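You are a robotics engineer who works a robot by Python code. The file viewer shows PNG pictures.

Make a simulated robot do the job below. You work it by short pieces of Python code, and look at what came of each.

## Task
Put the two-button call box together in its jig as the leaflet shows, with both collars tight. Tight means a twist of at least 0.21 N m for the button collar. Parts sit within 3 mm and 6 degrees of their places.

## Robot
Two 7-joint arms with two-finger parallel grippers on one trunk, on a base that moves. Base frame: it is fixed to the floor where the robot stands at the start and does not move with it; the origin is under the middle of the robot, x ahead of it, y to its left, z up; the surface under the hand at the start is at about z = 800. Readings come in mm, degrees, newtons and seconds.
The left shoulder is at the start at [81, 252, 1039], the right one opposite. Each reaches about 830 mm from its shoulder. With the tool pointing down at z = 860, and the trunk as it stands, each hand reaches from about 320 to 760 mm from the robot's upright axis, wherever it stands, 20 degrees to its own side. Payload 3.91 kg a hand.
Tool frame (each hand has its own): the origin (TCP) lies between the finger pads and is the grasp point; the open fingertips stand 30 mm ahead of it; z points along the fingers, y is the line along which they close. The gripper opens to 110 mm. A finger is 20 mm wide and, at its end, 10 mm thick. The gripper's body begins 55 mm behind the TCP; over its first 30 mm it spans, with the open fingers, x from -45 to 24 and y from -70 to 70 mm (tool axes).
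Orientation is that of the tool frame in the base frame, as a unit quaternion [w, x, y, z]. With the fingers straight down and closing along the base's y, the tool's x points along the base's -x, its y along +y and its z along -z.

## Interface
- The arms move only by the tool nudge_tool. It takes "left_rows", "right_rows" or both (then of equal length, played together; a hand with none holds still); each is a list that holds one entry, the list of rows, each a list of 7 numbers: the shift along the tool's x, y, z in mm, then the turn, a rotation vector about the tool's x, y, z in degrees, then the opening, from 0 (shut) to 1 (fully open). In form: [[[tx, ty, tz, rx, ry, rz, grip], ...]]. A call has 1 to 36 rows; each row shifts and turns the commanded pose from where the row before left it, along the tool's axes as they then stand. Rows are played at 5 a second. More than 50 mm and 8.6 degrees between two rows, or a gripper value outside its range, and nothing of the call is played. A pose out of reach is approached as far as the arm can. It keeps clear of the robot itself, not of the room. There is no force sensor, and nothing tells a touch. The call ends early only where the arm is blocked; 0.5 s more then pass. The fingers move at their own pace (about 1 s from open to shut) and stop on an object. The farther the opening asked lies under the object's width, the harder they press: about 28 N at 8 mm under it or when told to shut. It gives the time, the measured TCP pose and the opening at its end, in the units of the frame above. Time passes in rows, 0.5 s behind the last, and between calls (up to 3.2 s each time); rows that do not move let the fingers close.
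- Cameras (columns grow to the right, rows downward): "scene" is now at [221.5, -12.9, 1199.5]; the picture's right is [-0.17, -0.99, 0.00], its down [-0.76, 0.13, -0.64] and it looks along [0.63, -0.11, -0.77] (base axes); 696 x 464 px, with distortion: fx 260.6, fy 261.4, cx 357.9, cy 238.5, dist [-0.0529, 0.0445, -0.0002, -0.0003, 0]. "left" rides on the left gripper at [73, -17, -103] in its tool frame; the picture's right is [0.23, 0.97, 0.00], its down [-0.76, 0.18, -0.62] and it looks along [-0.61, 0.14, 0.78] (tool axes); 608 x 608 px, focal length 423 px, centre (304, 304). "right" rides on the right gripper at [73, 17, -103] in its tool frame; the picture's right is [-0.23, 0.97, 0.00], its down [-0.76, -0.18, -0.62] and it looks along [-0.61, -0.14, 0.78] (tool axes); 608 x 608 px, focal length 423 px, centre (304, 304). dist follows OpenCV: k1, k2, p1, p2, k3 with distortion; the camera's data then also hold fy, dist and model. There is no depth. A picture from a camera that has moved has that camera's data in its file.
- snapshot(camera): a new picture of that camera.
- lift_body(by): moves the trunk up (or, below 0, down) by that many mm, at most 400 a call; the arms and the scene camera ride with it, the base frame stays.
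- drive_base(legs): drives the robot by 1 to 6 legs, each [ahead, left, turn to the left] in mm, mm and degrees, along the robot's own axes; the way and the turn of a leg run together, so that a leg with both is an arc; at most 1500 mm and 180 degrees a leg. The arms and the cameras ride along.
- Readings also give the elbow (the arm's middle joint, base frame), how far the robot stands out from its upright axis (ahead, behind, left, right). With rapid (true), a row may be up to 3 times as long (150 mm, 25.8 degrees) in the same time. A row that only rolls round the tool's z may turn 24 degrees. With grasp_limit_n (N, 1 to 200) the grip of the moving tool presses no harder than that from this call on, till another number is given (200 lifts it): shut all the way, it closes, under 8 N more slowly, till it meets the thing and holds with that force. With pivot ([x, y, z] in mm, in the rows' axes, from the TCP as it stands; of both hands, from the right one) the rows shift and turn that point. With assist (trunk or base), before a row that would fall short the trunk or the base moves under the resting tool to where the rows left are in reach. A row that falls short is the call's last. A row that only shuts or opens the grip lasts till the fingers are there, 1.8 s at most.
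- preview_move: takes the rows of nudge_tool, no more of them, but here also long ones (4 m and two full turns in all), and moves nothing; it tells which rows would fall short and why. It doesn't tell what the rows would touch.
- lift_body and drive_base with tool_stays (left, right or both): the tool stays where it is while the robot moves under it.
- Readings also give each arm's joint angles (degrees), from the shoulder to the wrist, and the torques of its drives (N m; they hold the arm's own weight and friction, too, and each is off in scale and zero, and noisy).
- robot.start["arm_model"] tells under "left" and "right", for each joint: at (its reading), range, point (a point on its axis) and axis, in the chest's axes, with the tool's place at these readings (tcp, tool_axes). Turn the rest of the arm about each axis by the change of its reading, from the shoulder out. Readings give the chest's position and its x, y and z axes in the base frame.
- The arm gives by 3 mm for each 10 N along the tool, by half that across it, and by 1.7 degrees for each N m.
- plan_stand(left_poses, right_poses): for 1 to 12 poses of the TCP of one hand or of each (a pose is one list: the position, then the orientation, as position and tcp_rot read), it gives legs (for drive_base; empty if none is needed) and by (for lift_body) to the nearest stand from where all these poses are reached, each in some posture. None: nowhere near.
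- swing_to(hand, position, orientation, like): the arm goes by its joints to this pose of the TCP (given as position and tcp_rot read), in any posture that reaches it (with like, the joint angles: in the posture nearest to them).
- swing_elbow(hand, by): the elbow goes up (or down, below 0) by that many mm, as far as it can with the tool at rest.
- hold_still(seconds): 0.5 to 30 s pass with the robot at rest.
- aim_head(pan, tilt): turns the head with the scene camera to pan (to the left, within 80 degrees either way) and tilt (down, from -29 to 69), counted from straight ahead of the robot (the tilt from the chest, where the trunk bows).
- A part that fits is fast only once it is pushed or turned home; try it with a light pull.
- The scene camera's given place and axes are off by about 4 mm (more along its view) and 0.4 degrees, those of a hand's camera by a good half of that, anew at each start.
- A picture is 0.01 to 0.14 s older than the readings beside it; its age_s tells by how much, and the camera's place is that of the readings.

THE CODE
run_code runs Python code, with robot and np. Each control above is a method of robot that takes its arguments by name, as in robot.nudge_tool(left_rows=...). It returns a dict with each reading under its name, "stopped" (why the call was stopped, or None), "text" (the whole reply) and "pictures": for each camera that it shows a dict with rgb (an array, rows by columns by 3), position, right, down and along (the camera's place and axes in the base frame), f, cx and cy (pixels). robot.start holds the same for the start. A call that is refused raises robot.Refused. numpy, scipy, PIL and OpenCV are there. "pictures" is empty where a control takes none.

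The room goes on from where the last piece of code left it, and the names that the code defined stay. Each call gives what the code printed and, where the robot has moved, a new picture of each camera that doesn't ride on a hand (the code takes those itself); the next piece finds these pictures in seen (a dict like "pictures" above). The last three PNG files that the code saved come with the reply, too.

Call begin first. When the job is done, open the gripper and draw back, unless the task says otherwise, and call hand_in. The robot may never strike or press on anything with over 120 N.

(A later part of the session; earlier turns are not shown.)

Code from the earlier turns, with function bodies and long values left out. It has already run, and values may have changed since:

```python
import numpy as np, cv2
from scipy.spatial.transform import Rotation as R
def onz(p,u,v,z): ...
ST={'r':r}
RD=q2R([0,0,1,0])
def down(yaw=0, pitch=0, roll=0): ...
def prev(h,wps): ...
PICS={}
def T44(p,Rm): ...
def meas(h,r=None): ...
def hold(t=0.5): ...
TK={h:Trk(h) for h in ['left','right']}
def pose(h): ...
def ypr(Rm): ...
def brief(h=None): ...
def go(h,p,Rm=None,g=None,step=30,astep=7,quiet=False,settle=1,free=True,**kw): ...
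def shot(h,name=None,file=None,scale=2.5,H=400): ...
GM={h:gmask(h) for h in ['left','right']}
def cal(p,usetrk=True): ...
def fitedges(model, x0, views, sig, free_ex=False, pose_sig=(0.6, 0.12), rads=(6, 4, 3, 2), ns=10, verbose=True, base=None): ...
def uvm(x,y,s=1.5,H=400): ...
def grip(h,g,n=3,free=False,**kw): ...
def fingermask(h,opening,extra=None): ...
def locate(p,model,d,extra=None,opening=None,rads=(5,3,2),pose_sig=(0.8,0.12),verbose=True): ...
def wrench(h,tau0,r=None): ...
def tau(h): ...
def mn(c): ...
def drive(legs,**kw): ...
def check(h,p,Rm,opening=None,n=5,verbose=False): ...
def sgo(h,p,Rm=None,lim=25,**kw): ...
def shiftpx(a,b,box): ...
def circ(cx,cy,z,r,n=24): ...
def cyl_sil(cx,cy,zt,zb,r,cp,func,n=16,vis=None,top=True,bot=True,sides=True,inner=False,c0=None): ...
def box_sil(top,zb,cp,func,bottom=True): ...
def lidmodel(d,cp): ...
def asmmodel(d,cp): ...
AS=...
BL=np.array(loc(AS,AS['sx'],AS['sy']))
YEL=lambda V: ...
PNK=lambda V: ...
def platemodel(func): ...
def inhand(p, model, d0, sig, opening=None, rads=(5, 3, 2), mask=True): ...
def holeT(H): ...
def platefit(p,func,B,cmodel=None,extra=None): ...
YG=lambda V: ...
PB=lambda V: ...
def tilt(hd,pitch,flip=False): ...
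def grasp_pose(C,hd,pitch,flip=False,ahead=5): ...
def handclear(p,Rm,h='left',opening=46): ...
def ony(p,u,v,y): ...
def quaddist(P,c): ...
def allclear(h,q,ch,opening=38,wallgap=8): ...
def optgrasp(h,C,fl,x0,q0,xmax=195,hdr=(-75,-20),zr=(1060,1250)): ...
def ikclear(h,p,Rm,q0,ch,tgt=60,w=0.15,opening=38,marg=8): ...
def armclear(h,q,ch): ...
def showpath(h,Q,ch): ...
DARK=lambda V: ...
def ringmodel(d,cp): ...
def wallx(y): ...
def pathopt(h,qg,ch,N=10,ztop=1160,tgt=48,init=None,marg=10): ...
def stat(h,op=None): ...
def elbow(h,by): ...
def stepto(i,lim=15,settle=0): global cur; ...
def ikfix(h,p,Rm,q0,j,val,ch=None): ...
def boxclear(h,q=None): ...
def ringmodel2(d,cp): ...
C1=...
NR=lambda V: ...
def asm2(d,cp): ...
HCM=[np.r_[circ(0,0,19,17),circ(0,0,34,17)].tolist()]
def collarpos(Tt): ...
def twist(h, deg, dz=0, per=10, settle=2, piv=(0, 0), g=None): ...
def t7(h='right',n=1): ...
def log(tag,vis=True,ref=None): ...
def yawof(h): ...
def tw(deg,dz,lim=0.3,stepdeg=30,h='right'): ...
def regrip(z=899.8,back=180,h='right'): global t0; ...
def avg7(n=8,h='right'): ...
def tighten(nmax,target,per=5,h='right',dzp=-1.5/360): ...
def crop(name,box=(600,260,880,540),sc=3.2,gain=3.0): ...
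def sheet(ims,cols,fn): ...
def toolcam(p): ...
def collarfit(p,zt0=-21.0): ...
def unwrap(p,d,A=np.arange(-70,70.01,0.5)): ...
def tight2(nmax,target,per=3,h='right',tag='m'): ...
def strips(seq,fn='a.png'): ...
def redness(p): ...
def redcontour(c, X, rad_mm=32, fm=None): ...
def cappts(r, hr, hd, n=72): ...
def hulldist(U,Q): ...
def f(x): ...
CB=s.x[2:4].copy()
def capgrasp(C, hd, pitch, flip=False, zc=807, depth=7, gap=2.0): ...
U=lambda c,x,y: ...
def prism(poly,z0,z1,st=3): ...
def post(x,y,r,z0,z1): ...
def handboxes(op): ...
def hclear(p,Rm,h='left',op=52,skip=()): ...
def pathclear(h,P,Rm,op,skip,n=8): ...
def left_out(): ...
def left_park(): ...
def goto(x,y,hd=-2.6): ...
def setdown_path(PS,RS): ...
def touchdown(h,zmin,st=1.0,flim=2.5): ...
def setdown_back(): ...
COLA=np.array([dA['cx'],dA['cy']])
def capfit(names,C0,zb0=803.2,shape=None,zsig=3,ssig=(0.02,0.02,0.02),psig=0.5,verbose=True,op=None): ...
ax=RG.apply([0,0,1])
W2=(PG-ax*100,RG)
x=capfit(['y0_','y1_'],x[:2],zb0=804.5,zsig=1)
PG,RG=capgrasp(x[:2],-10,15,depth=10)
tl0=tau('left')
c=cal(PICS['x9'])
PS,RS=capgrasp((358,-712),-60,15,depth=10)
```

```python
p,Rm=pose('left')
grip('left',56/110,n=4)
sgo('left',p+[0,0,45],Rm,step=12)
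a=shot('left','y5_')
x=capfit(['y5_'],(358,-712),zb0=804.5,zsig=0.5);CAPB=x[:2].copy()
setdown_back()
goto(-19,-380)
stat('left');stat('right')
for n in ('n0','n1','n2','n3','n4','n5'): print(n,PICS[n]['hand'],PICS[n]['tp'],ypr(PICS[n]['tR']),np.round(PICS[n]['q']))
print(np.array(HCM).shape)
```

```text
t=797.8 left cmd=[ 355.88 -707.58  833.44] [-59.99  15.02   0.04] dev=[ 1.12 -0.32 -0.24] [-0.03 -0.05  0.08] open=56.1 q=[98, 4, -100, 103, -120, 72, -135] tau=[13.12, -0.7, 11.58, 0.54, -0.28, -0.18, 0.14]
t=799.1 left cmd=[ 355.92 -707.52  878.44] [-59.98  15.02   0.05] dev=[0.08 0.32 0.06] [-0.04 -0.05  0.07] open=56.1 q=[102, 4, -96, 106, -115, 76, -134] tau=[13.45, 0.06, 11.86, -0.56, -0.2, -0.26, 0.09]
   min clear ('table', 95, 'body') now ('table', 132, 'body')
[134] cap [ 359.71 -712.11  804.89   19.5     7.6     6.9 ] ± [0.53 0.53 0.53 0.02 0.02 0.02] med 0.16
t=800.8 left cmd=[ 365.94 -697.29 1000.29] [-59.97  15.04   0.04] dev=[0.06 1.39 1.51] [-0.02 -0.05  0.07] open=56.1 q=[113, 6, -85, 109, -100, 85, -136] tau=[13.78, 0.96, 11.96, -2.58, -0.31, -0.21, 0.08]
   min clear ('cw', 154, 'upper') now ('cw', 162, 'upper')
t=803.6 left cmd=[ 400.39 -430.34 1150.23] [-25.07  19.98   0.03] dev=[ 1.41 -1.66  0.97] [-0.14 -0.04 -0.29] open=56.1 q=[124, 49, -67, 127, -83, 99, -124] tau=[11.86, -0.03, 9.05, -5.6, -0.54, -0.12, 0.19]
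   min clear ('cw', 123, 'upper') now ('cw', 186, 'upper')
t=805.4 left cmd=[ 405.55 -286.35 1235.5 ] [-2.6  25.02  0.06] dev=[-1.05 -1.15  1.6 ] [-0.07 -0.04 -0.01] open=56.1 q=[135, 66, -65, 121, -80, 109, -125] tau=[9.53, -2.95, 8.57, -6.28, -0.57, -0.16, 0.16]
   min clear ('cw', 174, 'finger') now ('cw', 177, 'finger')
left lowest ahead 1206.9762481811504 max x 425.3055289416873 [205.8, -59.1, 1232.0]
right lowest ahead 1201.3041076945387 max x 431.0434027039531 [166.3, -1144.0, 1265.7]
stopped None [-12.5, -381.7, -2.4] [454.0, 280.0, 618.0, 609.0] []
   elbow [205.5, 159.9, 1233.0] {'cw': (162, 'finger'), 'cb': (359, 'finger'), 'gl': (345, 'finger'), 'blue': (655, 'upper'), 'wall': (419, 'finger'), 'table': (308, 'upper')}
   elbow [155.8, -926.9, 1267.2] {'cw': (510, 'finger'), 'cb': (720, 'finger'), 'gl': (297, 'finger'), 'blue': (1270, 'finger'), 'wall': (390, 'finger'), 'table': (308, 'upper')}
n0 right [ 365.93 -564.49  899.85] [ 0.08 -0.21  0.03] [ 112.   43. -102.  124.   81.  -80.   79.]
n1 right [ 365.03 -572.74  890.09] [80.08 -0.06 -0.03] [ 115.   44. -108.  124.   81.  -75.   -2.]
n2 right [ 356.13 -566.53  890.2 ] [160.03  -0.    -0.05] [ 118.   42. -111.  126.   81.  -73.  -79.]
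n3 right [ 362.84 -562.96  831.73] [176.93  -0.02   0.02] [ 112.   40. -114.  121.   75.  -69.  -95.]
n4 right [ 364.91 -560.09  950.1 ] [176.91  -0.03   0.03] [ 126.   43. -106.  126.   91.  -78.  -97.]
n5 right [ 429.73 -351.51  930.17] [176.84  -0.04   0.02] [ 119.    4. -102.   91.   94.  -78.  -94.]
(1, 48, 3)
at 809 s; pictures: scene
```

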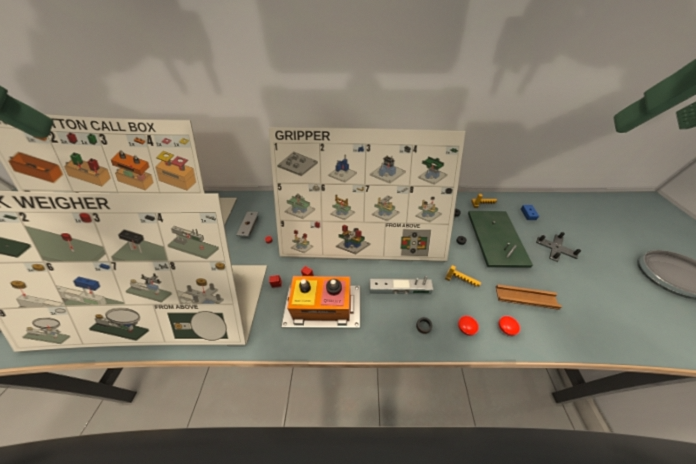

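```python
sgo('right',[385,-600,1120],down(-2.6,12),g=46/110)
sgo('right',[369,-537,960],down(0))
sgo('right',[369,-537,895],down(0),settle=2)
a0=shot('right','q0')
twist('right',-88,per=15,settle=2);TK['right'].add() if 0 else None
a1=shot('right','q1')
twist('right',-89,per=15,settle=2);brief('right');stat('right')
a2=shot('right','q2','a.png')
GM['right']=fingermask('right',46)
dA,*_=fitedges(ringmodel2,{**C1,'cx':COLA[0],'cy':COLA[1]},[a0,a1,a2],{'cx':5,'cy':5,'zt':0.5,'zb':0.5,'r':0.1,'ri':0.1})
d2,*_=fitedges(ringmodel2,{**dA},[a2],{'cx':5,'cy':5,'zt':0.3,'zb':0.3,'r':0.02,'ri':0.05})
```

```text
t=810.6 right cmd=[ 384.21 -598.44 1118.44] [-2.57 11.79  0.06] dev=[-0.31  1.44 -1.74] [0.09 0.2  0.04] open=46.0 q=[139, 51, -91, 126, 102, -92, 76] tau=[13.09, -1.81, 7.48, -2.03, -0.25, 0.14, -0.01]
   min clear ('gl', 264, 'finger') now ('gl', 263, 'finger')
t=812.2 right cmd=[ 370.14 -536.88  959.84] [-0.08  0.15 -0.01] dev=[ 0.86  0.28 -0.14] [-0.1  -0.08 -0.04] open=46.0 q=[122, 39, -102, 124, 91, -81, 82] tau=[15.31, -0.64, 7.3, -0.29, -0.15, 0.09, 0.08]
   min clear ('gl', 206, 'finger') now ('gl', 204, 'finger')
t=813.3 right cmd=[ 367.87 -537.52  895.18] [ 0.03 -0.15 -0.06] dev=[-1.67 -0.88  0.62] [-0.05  0.08 -0.03] open=46.0 q=[116, 38, -107, 123, 82, -76, 83] tau=[15.15, -0.3, 7.82, 0.68, 0.04, -0.05, 0.04]
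   min clear ('table', 152, 'body') now ('table', 153, 'body')
t=816.7 right cmd=[ 367.87 -537.52  895.18] [177.03  -0.15  -0.06] dev=[ 0.43 -0.18  1.52] [ 0.29  0.14 -0.12] open=46.0 q=[121, 37, -113, 123, 84, -71, -94] tau=[16.14, 0.4, 7.56, 1.04, -0.08, 0.0, 0.1]
   elbow [306.3, -820.7, 1188.5] {'cw': (299, 'body'), 'cb': (516, 'body'), 'gl': (149, 'cam'), 'blue': (1049, 'body'), 'wall': (336, 'cam'), 'table': (152, 'body')}
n [32, 31, 30] med|e| 0.24 cx=369.74±0.38 cy=-536.20±0.37 zt=812.73±0.37 zb=800.38±0.40 r=15.59±0.07 ri=11.38±0.08
n [30] med|e| 0.17 cx=369.52±0.66 cy=-536.48±0.63 zt=812.67±0.26 zb=800.41±0.28 r=15.59±0.02 ri=11.38±0.05
at 817 s; pictures: scene, a.png
```

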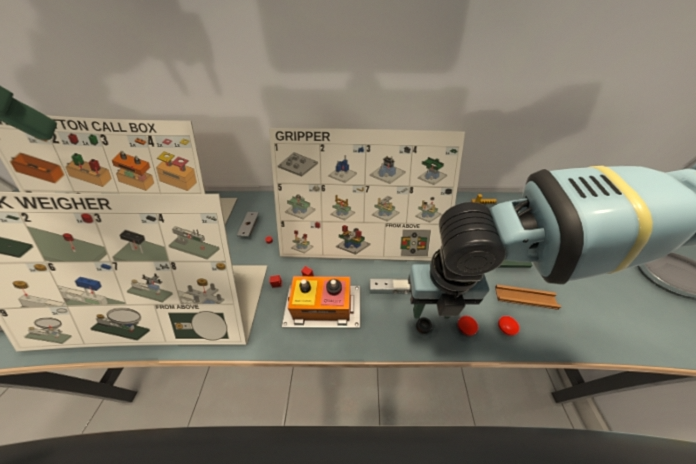

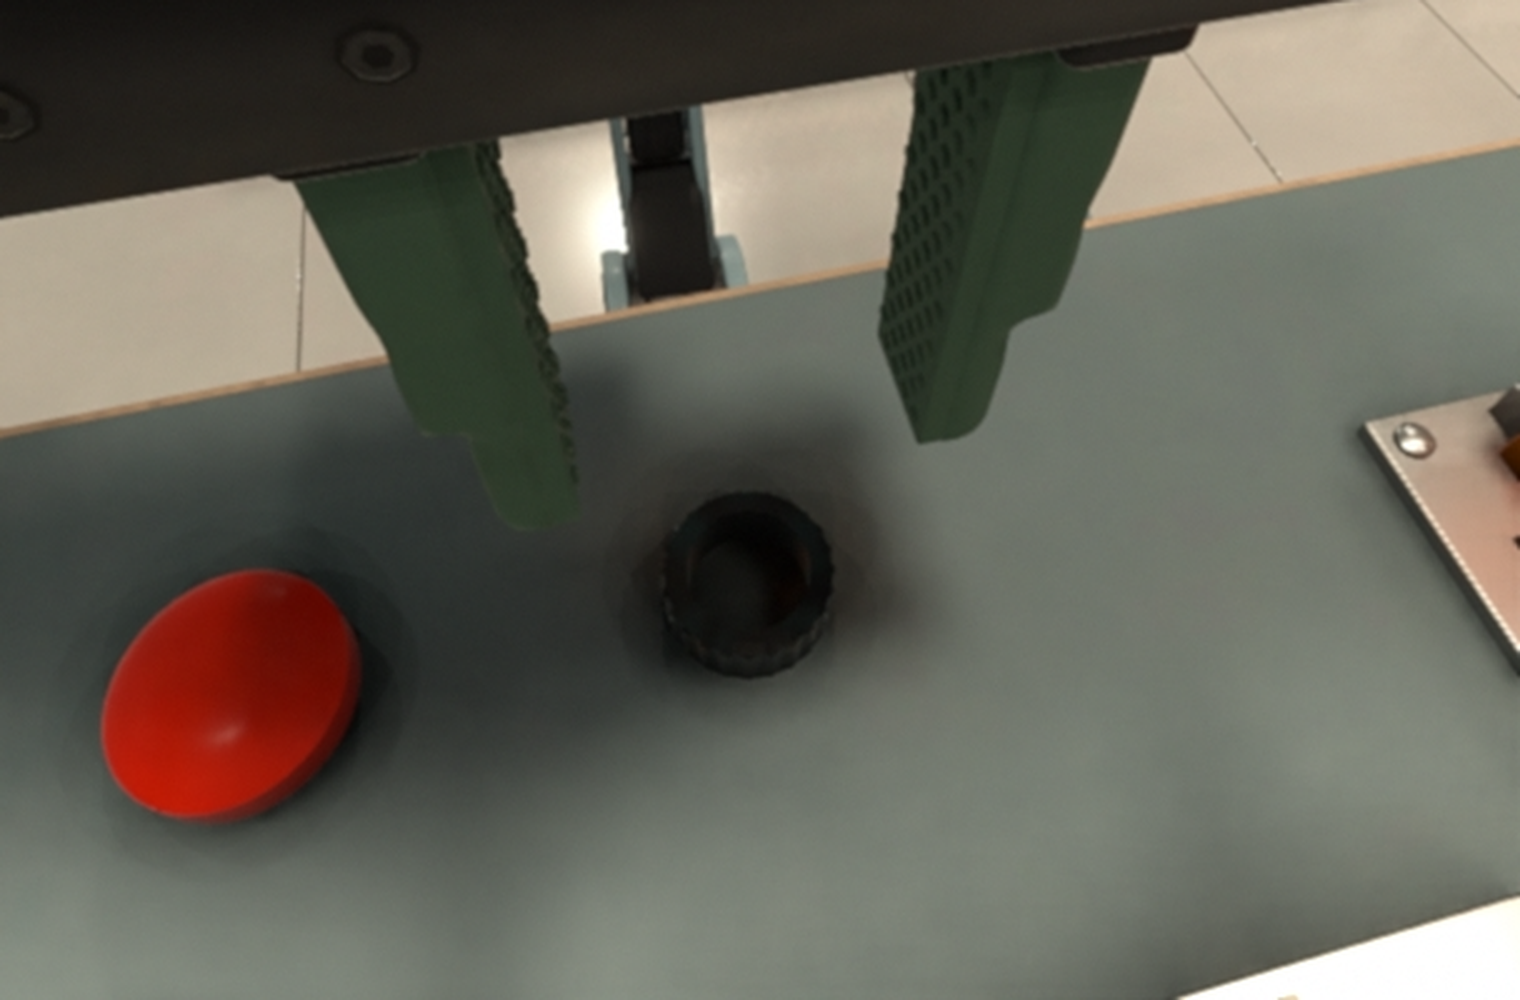

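```python
go('right',[369.5,-536.3,850],down(177),step=15,settle=2)
go('right',[369.5,-536.3,833],down(177),step=8,settle=3)
a=shot('right','q3')
def inh_collar(a,op=None):
    d,c=inhand(a,ringmodel2,{'cx':0,'cy':0,'zt':-20,'zb':-32.4,'r':15.62,'ri':11.38},{'cx':3,'cy':3,'zt':1.5,'zb':1.5,'r':0.03,'ri':0.05},opening=op);return d
d=inh_collar(a)
```

```text
t=818.0 right cmd=[ 369.94 -535.69  850.43] [177.    -0.05  -0.11] dev=[0.96 0.99 1.37] [ 0.24 -0.07  0.02] open=46.0 q=[117, 35, -115, 120, 79, -68, -92] tau=[15.9, 0.9, 7.39, 1.41, -0.13, 0.07, 0.11]
t=819.3 right cmd=[ 369.68 -535.93  833.14] [177.    -0.02  -0.07] dev=[0.62 0.83 0.46] [0.28 0.01 0.02] open=46.0 q=[115, 35, -116, 119, 77, -67, -92] tau=[16.35, 0.32, 7.28, 1.46, -0.09, 0.02, 0.04]
n [34] med|e| 0.2 cx=-0.09±0.49 cy=-0.07±0.15 zt=-20.97±0.67 zb=-33.33±1.16 r=15.61±0.03 ri=11.38±0.05
at 819 s; pictures: scene
```

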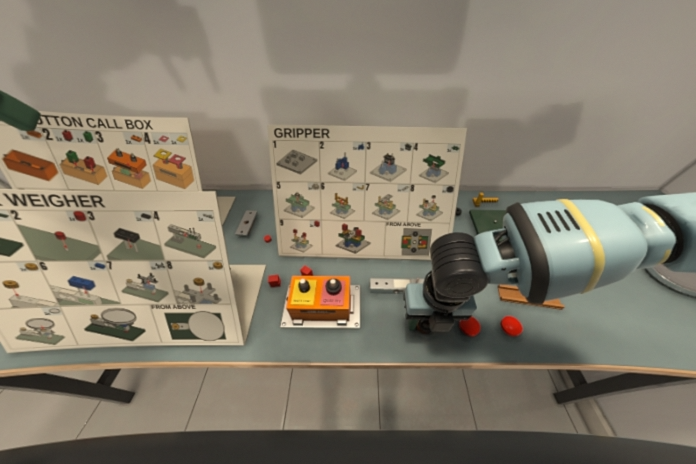

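```python
p,Rm=pose('right');go('right',p-[0,0,0.7],Rm,free=False,settle=1)
grip('right',0,n=5,grasp_limit_n=14)
p,Rm=pose('right');go('right',p+[0,0,20],Rm,step=7)
sgo('right',[372,-530,950],down(177),settle=2)
a=shot('right','q4');d=inh_collar(a)
sgo('right',[432.2,-293.7,950],down(177))
sgo('right',[432.2,-293.7,932],down(177),step=8,settle=3)
a=shot('right','q5','a.png');d2=inh_collar(a)
Tt,c=locate(a,asm2,{**AS,'bl':(1,)},HCM)
```

```text
t=819.8 right cmd=[ 369.68 -535.93  832.44] [177.    -0.02  -0.07] dev=[0.62 0.93 1.36] [0.28 0.01 0.02] open=46.0 q=[115, 35, -116, 119, 77, -67, -92] tau=[16.17, 0.59, 7.04, 1.62, -0.09, -0.01, 0.06]
t=821.8 right cmd=[ 369.68 -535.93  832.44] [177.    -0.02  -0.07] dev=[0.72 0.43 0.76] [-0.18 -0.09 -0.32] open=30.5 q=[115, 35, -116, 119, 77, -68, -92] tau=[15.71, -0.11, 7.15, 1.49, -0.09, 0.11, 0.04]
t=822.8 right cmd=[ 369.75 -536.2   852.47] [176.96  -0.02  -0.04] dev=[ 0.15 -1.3   0.33] [-0.04 -0.09 -0.28] open=30.5 q=[117, 36, -115, 121, 79, -69, -92] tau=[16.0, 0.25, 7.35, 1.11, -0.1, -0.03, 0.1]
t=824.2 right cmd=[ 371.97 -530.14  950.22] [176.96   0.01   0.01] dev=[-0.37 -0.96  1.58] [-0.11 -0.   -0.29] open=30.5 q=[127, 37, -108, 124, 93, -76, -94] tau=[16.08, 0.27, 7.5, -0.31, -0.07, 0.03, 0.02]
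   min clear ('table', 129, 'body') now ('gl', 172, 'cam')
n [44] med|e| 0.31 cx=-0.18±0.30 cy=0.18±0.13 zt=-20.12±0.51 zb=-31.91±0.68 r=15.62±0.03 ri=11.38±0.05
t=826.6 right cmd=[ 432.56 -293.78  950.15] [176.94  -0.01  -0.01] dev=[ 0.64 -0.22  0.55] [-0.02 -0.11 -0.26] open=30.5 q=[122, -5, -102, 81, 99, -79, -94] tau=[18.65, 1.73, 7.98, -0.64, -0.1, 0.11, 0.08]
   min clear ('cw', 53, 'body') now ('cw', 55, 'body')
t=827.9 right cmd=[ 432.25 -293.7   932.05] [176.98  -0.01  -0.  ] dev=[-0.25  0.1   0.35] [-0.12 -0.1  -0.3 ] open=30.5 q=[120, -5, -103, 81, 98, -78, -94] tau=[18.65, 1.74, 7.95, -0.58, -0.02, -0.02, 0.03]
   min clear ('cw', 51, 'body') now ('cw', 51, 'body')
n [29] med|e| 0.15 cx=0.07±0.37 cy=0.11±0.14 zt=-20.63±0.56 zb=-31.88±0.67 r=15.62±0.03 ri=11.38±0.05
n [75] med|e| 0.4 dummy=0.00±1.00
tool by vision [ 430.68 -292.15  931.14] [176.8   -0.22   0.28] minus cmd [-1.57  1.56 -0.91]
at 828 s; pictures: scene, a.png
```

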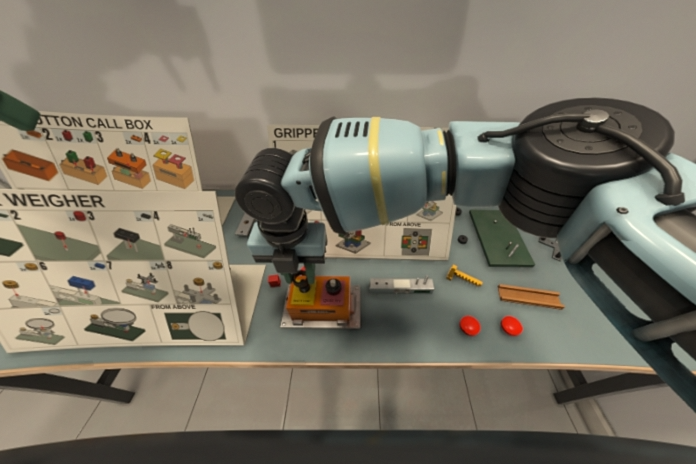

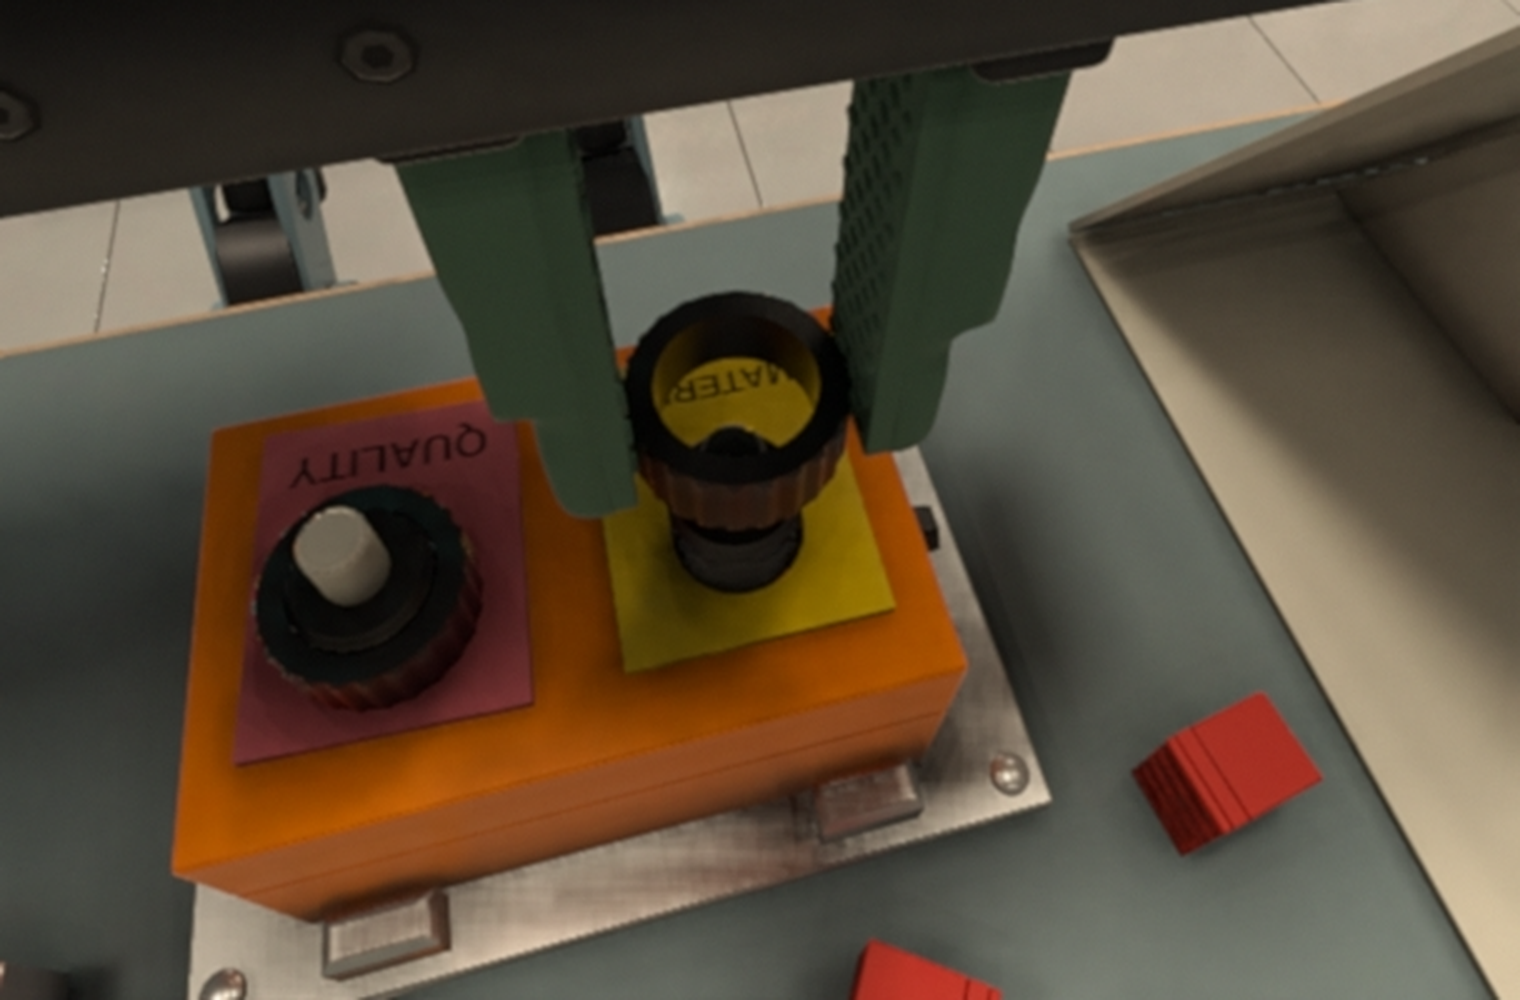

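```python
def asm3(d,cp): return asm2(d,cp)[:-4]
TC=T44([0.0,0.13,32.2],RD);PIV=(0.0,0.13)
AL={**AS,'bl':(1,)}
def align(target,z,model=asm3,dd=None,mask=None,TCm=None,n=1,tol=0.25):
    for i in range(n):
        a=shot('right');Tt,c=locate(a,model,dd or AL,HCM if mask is None else mask,verbose=False);cp=(Tt@(TC if TCm is None else TCm))[:3,3]
        err=np.array([target[0]-cp[0],target[1]-cp[1],z-cp[2]]);print('part at',cp.round(2),'err',err.round(2),'tilt',ypr(R.from_matrix(Tt[:3,:3])).round(2),'cmd',pose('right')[0].round(2))
        if np.abs(err).max()<tol: break
        p,Rm=pose('right');go('right',p+err,Rm,free=False,quiet=True,step=6,settle=3)
    return a
print(BL)
align(BL,898,n=3)
p,Rm=pose('right');go('right',p-[0,0,14],Rm,free=False,step=5,settle=3)
a=align(BL,884,n=4)
a=shot('right','q6','a.png')
```

```text
[ 432.2  -293.73]
part at [ 430.69 -292.53  899.49] err [ 1.51 -1.2  -1.49] tilt [176.96  -0.1   -0.  ] cmd [ 432.25 -293.7   932.05]
part at [ 432.36 -294.21  898.16] err [-0.16  0.48 -0.16] tilt [176.99  -0.12  -0.03] cmd [ 433.76 -294.9   930.56]
part at [ 432.31 -294.17  898.2 ] err [-0.11  0.45 -0.2 ] tilt [176.99  -0.12  -0.02] cmd [ 433.6  -294.42  930.4 ]
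t=831.9 right cmd=[ 433.49 -293.97  916.2 ] [176.98  -0.01  -0.  ] dev=[0.61 0.47 1.6 ] [-0.   -0.11 -0.3 ] open=30.5 q=[119, -6, -105, 80, 97, -76, -95] tau=[18.89, 1.56, 8.11, -0.41, -0.09, 0.03, 0.05]
part at [ 432.63 -293.21  884.41] err [-0.43 -0.51 -0.41] tilt [176.91  -0.06   0.04] cmd [ 433.49 -293.97  916.2 ]
part at [ 431.74 -294.29  884.45] err [ 0.46  0.56 -0.45] tilt [176.92  -0.09   0.03] cmd [ 433.06 -294.49  915.79]
part at [ 431.62 -293.19  883.37] err [ 0.58 -0.53  0.63] tilt [176.94  -0.08   0.  ] cmd [ 433.53 -293.93  915.34]
part at [ 432.7  -293.31  884.39] err [-0.49 -0.42 -0.39] tilt [176.91  -0.11  -0.02] cmd [ 434.1  -294.46  915.96]
at 836 s; pictures: scene, a.png
```

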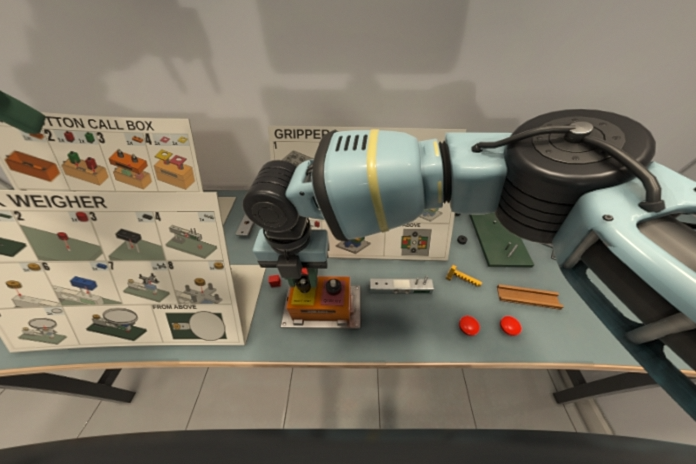

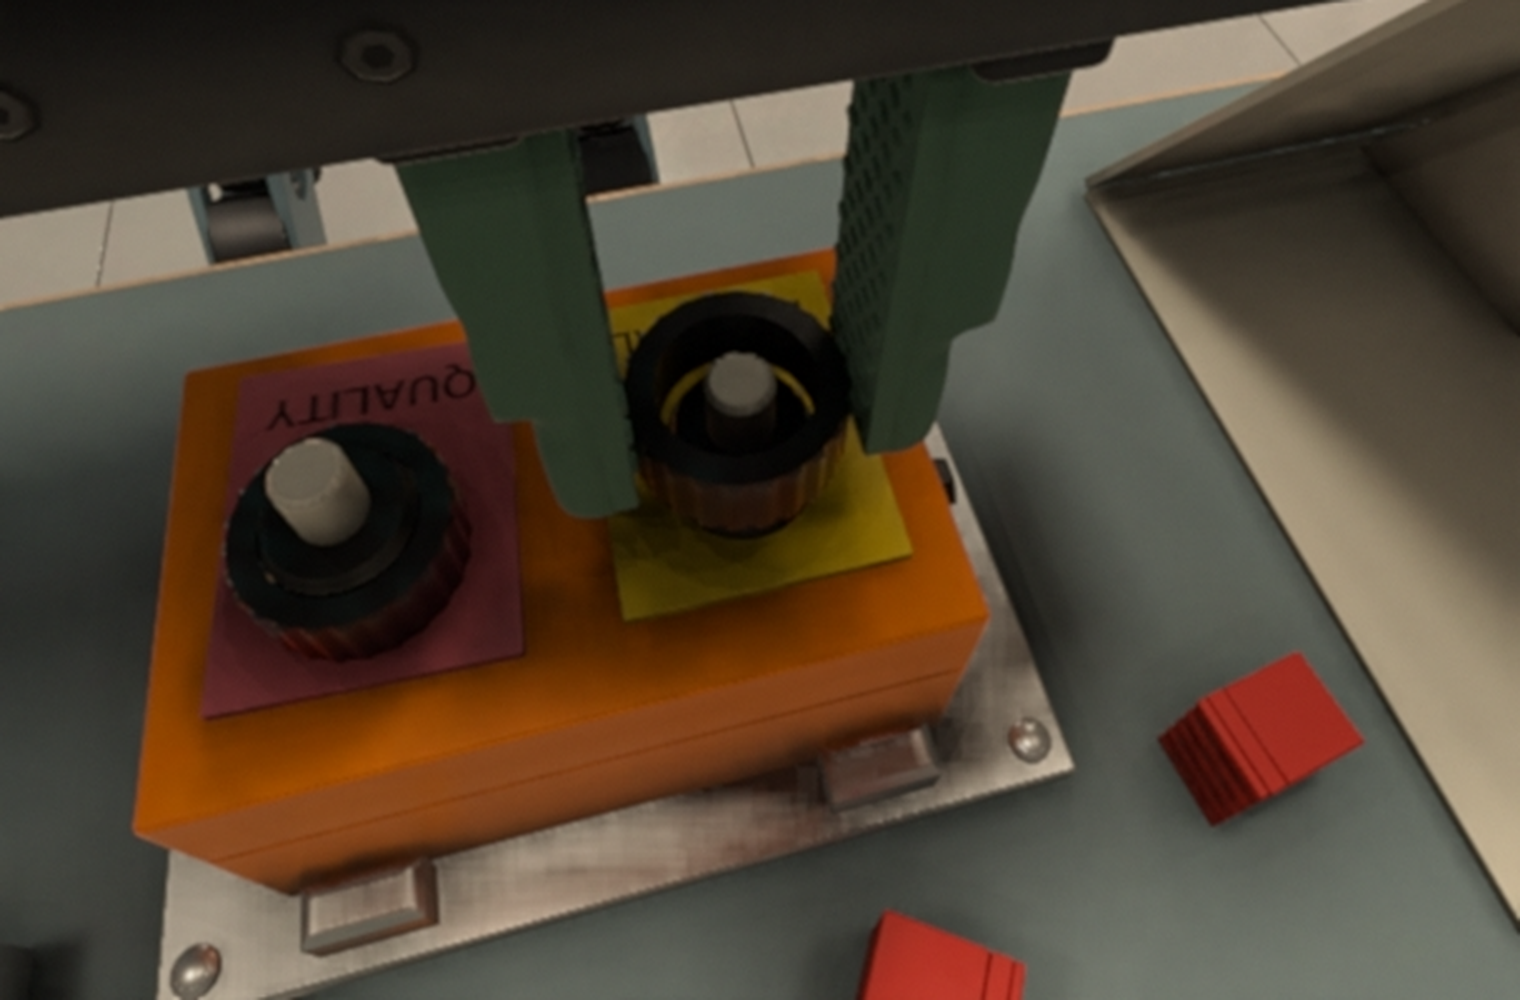

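```python
tb=[]
for i in range(3): hold(0.5);tb.append(tau('right'))
t0=np.mean(tb,0)
def vis(model=asm3,dd=None,mask=None,TCm=None):
    a=shot('right');Tt,c=locate(a,model,dd or AL,HCM if mask is None else mask,verbose=False);return (Tt@(TC if TCm is None else TCm))[:3,3],a
for i in range(11):
    p,Rm=pose('right');go('right',p-[0,0,1.5],Rm,free=False,quiet=True,settle=1);F=wrench('right',t0);cp,a=vis()
    print('cmd',pose('right')[0].round(1),'mz',meas('right')[0][2],'collar',cp.round(2),'F',F)
    if F[2]<-3.5: break
a=shot('right','q7','a.png')
```

```text
cmd [ 433.6 -294.9  914.1] mz 915.2 collar [ 431.53 -294.17  882.3 ] F [ 0.12  0.28 -0.36]
cmd [ 433.6 -294.9  912.6] mz 912.9 collar [ 432.25 -294.22  880.77] F [ 0.08  0.11 -0.45]
cmd [ 433.6 -294.9  911.1] mz 911.9 collar [ 432.19 -294.21  879.23] F [ 0.1   0.17 -0.73]
cmd [ 433.6 -294.9  909.6] mz 908.7 collar [ 432.75 -294.17  878.01] F [ 0.27 -0.26  0.41]
cmd [ 433.6 -294.9  908.1] mz 907.7 collar [ 432.76 -294.13  876.04] F [ 0.5   0.26 -0.31]
cmd [ 433.6 -294.9  906.6] mz 906.1 collar [ 432.61 -293.92  874.  ] F [ 0.26  0.01 -0.18]
cmd [ 433.6 -294.9  905.1] mz 904.7 collar [ 432.23 -293.79  872.65] F [ 0.39 -2.88  0.98]
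cmd [ 433.6 -294.9  903.6] mz 904.4 collar [ 432.22 -293.76  872.52] F [-0.   -3.13 -1.73]
cmd [ 433.6 -294.9  902.1] mz 904.4 collar [ 432.23 -293.76  872.49] F [-0.25 -2.92 -4.23]
at 842 s; pictures: scene, a.png
```

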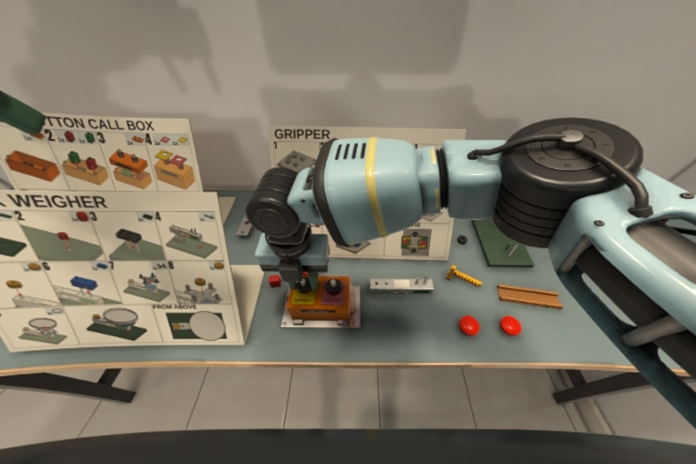

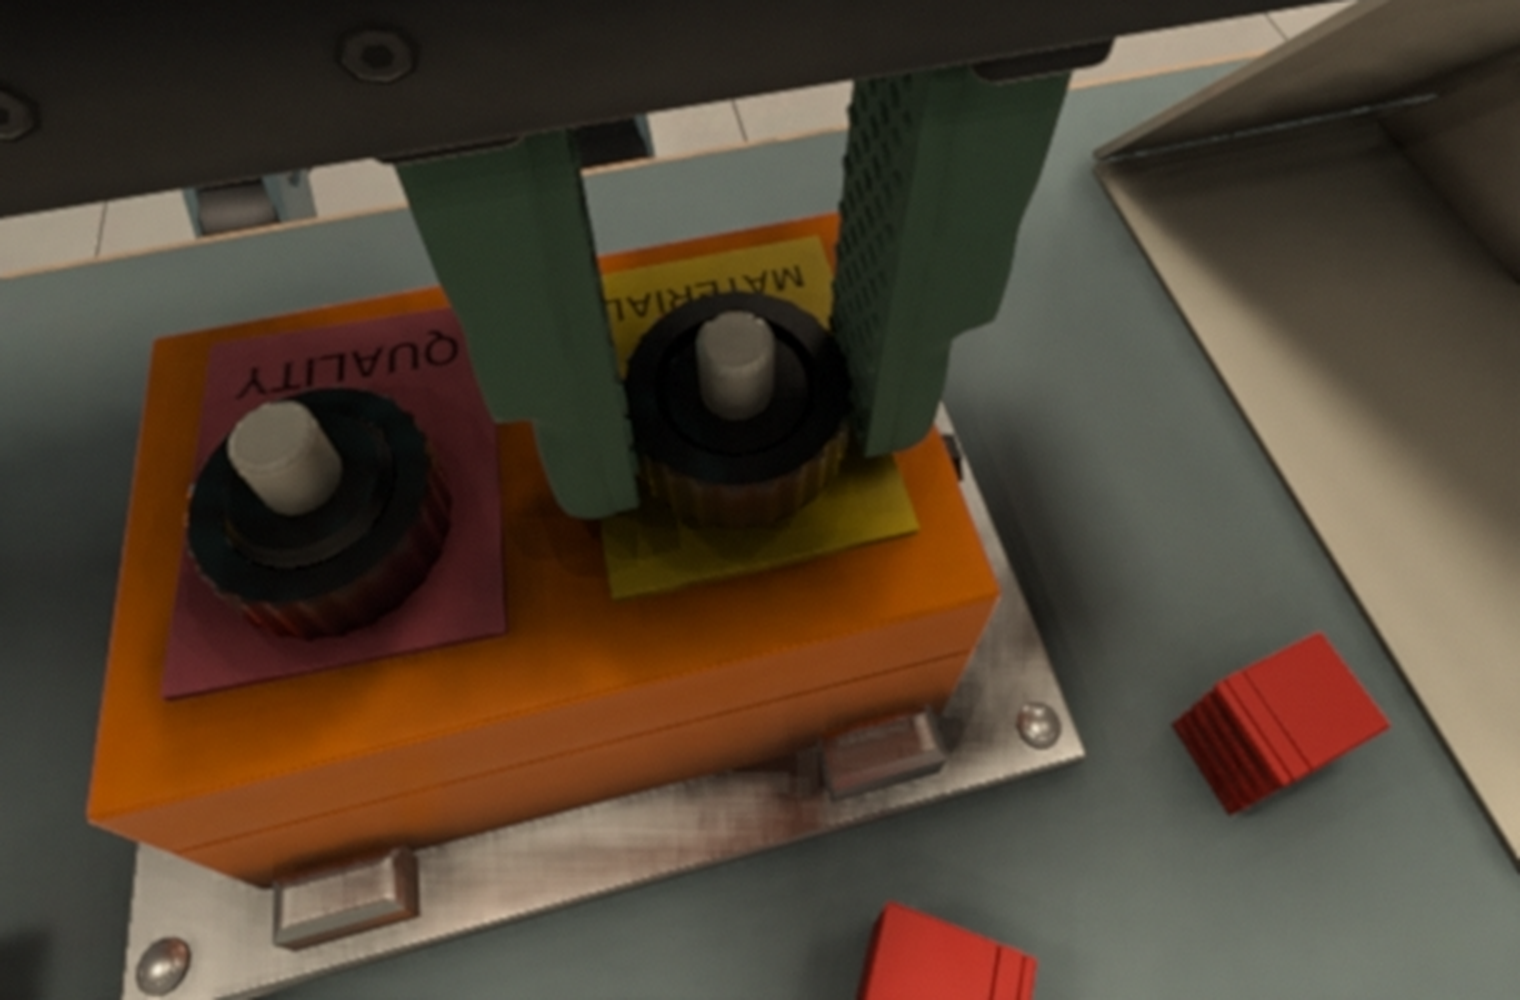

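```python
p,Rm=pose('right');go('right',p+[0,0.7,0],Rm,free=False,quiet=True)
print([ (y,mn(handclear(p,down(y),'right',41))) for y in (177,150,120,90,60,30,0,-20)])
tw(180,-0.8,lim=0.14,stepdeg=30)
cp,a=vis();print(cp)
a=shot('right','q8','a.png')
```

```text
[(177, ('cw', 51, 'body')), (150, ('cw', 45, 'body')), (120, ('cw', 53, 'body')), (90, ('cw', 75, 'body')), (60, ('cw', 62, 'body')), (30, ('cw', 45, 'body')), (0, ('cw', 50, 'body')), (-20, ('cw', 52, 'body'))]
yaw 147.0 lag 0.25 cz 901.9 mz 904.2 F [ 0.3   0.05 -5.04] t7 0.07 open 30.5
yaw 117.0 lag 0.25 cz 901.8 mz 903.7 F [ 0.62 -0.18 -4.77] t7 0.13 open 30.5
yaw 87.0 lag 0.26 cz 901.7 mz 903.6 F [ 0.61  0.42 -5.4 ] t7 0.14 open 30.5
yaw 57.0 lag 0.09 cz 901.5 mz 903.4 F [ 3.21  0.5  -6.05] t7 0.09 open 30.5
yaw 27.0 lag 0.09 cz 901.4 mz 903.5 F [ 3.15 -0.08 -3.77] t7 0.06 open 30.5
yaw -3.0 lag -0.19 cz 901.3 mz 903.3 F [ 2.71 -0.17 -6.4 ] t7 0.11 open 30.5
[ 432.67 -294.24  871.6 ]
at 848 s; pictures: scene, a.png
```

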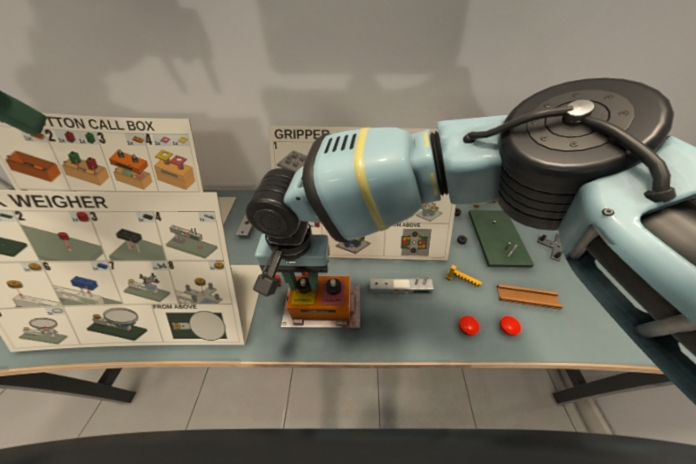

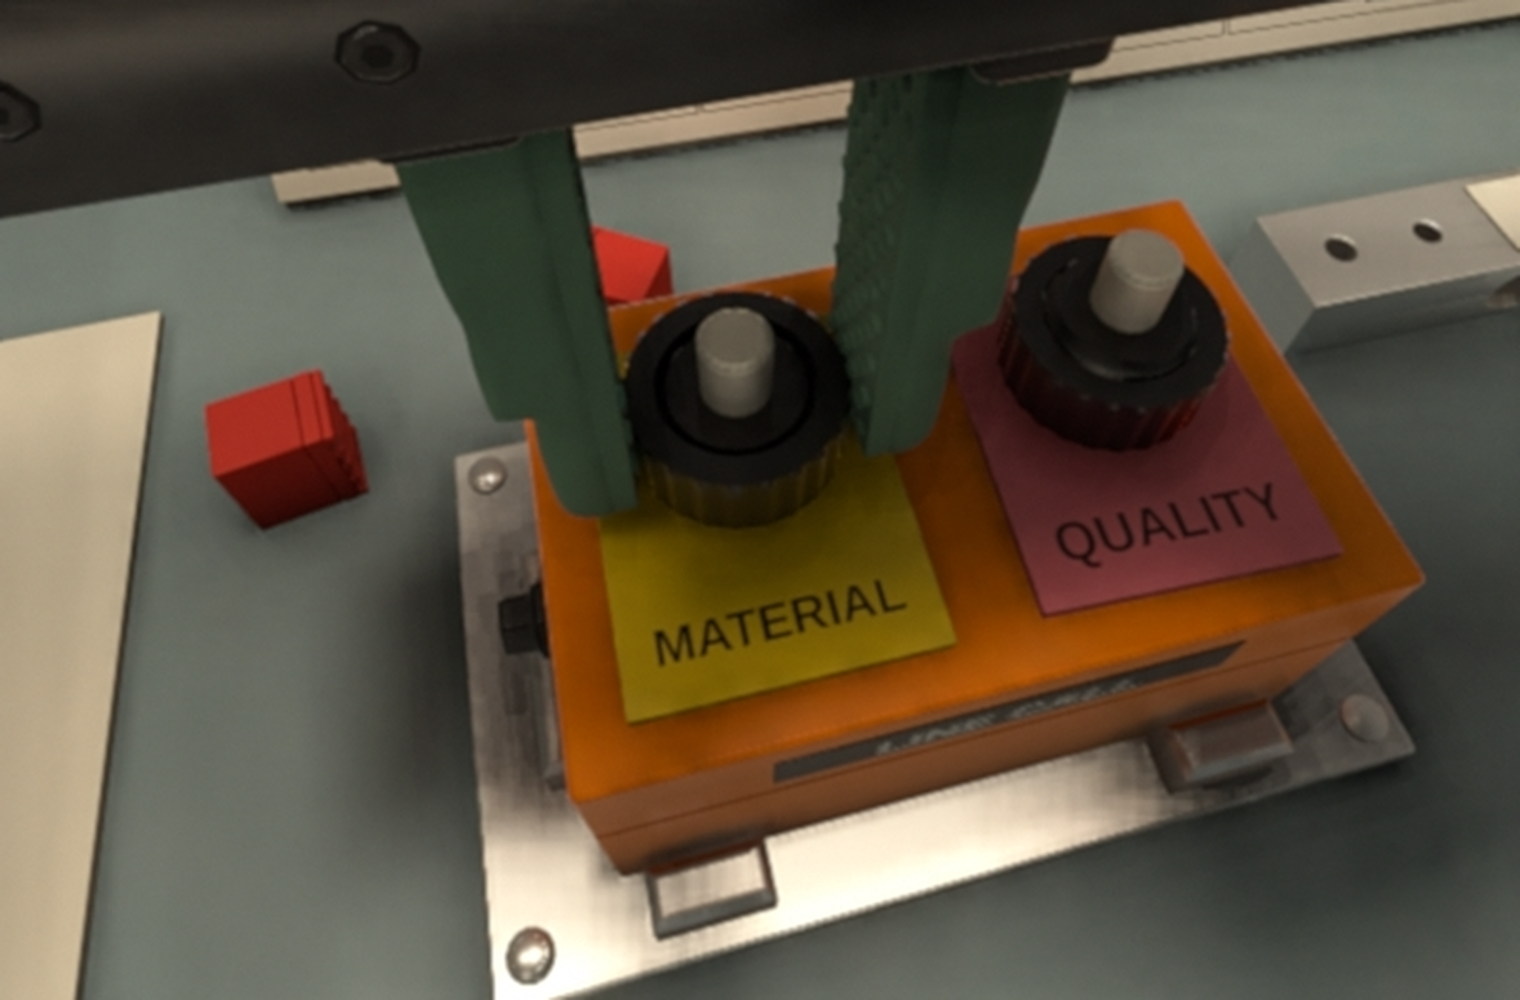

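```python
def regrip(z=899.8,back=180,h='right',op=40):
    global t0
    grip(h,op/110,n=3)
    twist(h,-back,dz=z-pose(h)[0][2],per=15,settle=2,piv=PIV)
    tb=[]
    for i in range(3): hold(0.5); tb.append(tau(h))
    t0=np.mean(tb,0)
    grip(h,0,n=4)
def twq(deg,dz,lim=0.14,stepdeg=15,h='right'):
    n=int(round(abs(deg)/stepdeg));v=[];Fs=[]
    for i in range(n):
        r=twist(h,deg/n,dz=dz/n,per=10,settle=1,piv=PIV);v.append(tau(h)[6]);Fs.append(wrench(h,t0))
        if r.get('bad') or v[-1]-0.07>lim or np.abs(Fs[-1]).max()>9: break
    print('yaw',round(yawof(h),1),'t7',v,'F last',Fs[-1],'Fz',np.round([f[2] for f in Fs],0),'open',ST['r'][h+'_opening'])
    return i==n-1 and v[-1]-0.07<=lim and np.abs(Fs[-1]).max()<=9
p,Rm=pose('right');go('right',p+[-0.5,0,0.5],Rm,free=False,quiet=True)
for k in range(4):
    regrip(z=899.8-0.1*k)
    ok=twq(180,-0.9,stepdeg=20 if k<3 else 15)
    print('   tool by vision',vis()[0]+[0,0,32.2])
    if not ok: break
a=shot('right','q9','a.png')
```

```text
t=849.8 right cmd=[ 433.1  -294.44  901.77] [-3.02 -0.01 -0.  ] dev=[-0.2   1.74  0.93] [0.12 0.22 0.04] open=40.6 q=[123, -8, -113, 80, 104, -68, 84] tau=[18.39, 1.44, 7.31, -1.38, -0.03, 0.03, 0.02]
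t=855.6 right cmd=[ 433.11 -294.18  899.8 ] [176.98  -0.01  -0.  ] dev=[0.99 0.18 0.8 ] [-0.23  0.13 -0.08] open=30.3 q=[117, -6, -106, 80, 96, -75, -95] tau=[18.28, 0.52, 7.84, -0.54, -0.1, -0.02, 0.06]
yaw -3.0 t7 [np.float64(0.01), np.float64(0.06), np.float64(0.07), np.float64(0.06), np.float64(0.08), np.float64(0.09), np.float64(0.06), np.float64(0.05), np.float64(0.04)] F last [ 0.61 -0.26 -3.4 ] Fz [-0. -0.  0. -3. -3. -0.  0. -4. -3.] open 30.3
   tool by vision [ 433.25 -294.33  899.68]
t=863.6 right cmd=[ 433.1  -294.44  898.9 ] [-3.02 -0.01 -0.  ] dev=[-0.5  -0.06 -0.3 ] [ 0.11 -0.01 -0.3 ] open=40.6 q=[123, -8, -112, 80, 103, -68, 84] tau=[18.19, 1.28, 7.72, -1.36, -0.06, 0.04, 0.02]
t=869.4 right cmd=[ 433.11 -294.18  899.7 ] [176.98  -0.01  -0.  ] dev=[0.39 0.38 0.9 ] [0.   0.12 0.04] open=30.6 q=[116, -6, -105, 79, 95, -76, -95] tau=[18.21, 0.48, 7.85, -0.58, -0.07, 0.02, 0.09]
yaw -3.0 t7 [np.float64(0.11), np.float64(0.08), np.float64(0.11), np.float64(0.01), np.float64(0.08), np.float64(0.07), np.float64(0.14), np.float64(0.13), np.float64(0.06)] F last [ 2.14 -0.62 -4.27] Fz [-2. -1. -3. -3. -3. -4. -3. -4. -4.] open 30.6
   tool by vision [ 433.17 -294.36  899.57]
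t=877.2 right cmd=[ 433.1  -294.44  898.8 ] [-3.02 -0.01 -0.  ] dev=[ 1.    0.24 -0.7 ] [-0.11 -0.    0.27] open=40.5 q=[123, -8, -113, 80, 104, -68, 84] tau=[18.35, 2.1, 7.71, -1.47, -0.05, 0.01, 0.04]
t=883.0 right cmd=[ 433.11 -294.18  899.6 ] [176.98  -0.01  -0.  ] dev=[ 0.39 -0.12 -0.5 ] [-0.12 -0.1   0.15] open=30.4 q=[117, -6, -106, 80, 96, -75, -95] tau=[18.29, 0.64, 7.95, -0.65, -0.1, -0.02, 0.06]
yaw -3.0 t7 [np.float64(0.01), np.float64(0.1), np.float64(0.12), np.float64(0.07), np.float64(0.02), np.float64(0.1), np.float64(0.13), np.float64(0.07), np.float64(0.05)] F last [ 2.75 -1.81 -3.23] Fz [-0.  0.  1.  0.  1. -2. -1. -4. -3.] open 30.4
   tool by vision [ 433.05 -294.29  898.35]
t=890.5 right cmd=[ 433.1  -294.44  898.7 ] [-3.02 -0.01 -0.  ] dev=[ 0.    0.64 -0.1 ] [ 0.11 -0.01 -0.08] open=40.6 q=[122, -8, -112, 79, 103, -69, 84] tau=[18.18, 1.59, 7.5, -1.11, -0.06, 0.04, 0.04]
t=896.5 right cmd=[ 433.11 -294.18  899.5 ] [176.98  -0.01  -0.  ] dev=[-0.41  0.38  0.  ] [-0.11  0.01  0.27] open=30.5 q=[116, -6, -105, 79, 95, -75, -95] tau=[18.01, 0.89, 7.66, -0.61, -0.11, 0.0, 0.07]
yaw -3.0 t7 [np.float64(0.01), np.float64(0.08), np.float64(0.07), np.float64(0.05), np.float64(0.16), np.float64(-0.03), np.float64(0.03), np.float64(0.13), np.float64(0.06), np.float64(0.06), np.float64(0.09), np.float64(0.1)] F last [ 1.63 -1.61  3.11] Fz [-2. -1. -0.  0. -0.  0.  2.  1.  1.  2.  2.  3.] open 30.5
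   tool by vision [ 432.44 -294.04  898.04]
at 906 s; pictures: scene, a.png
```

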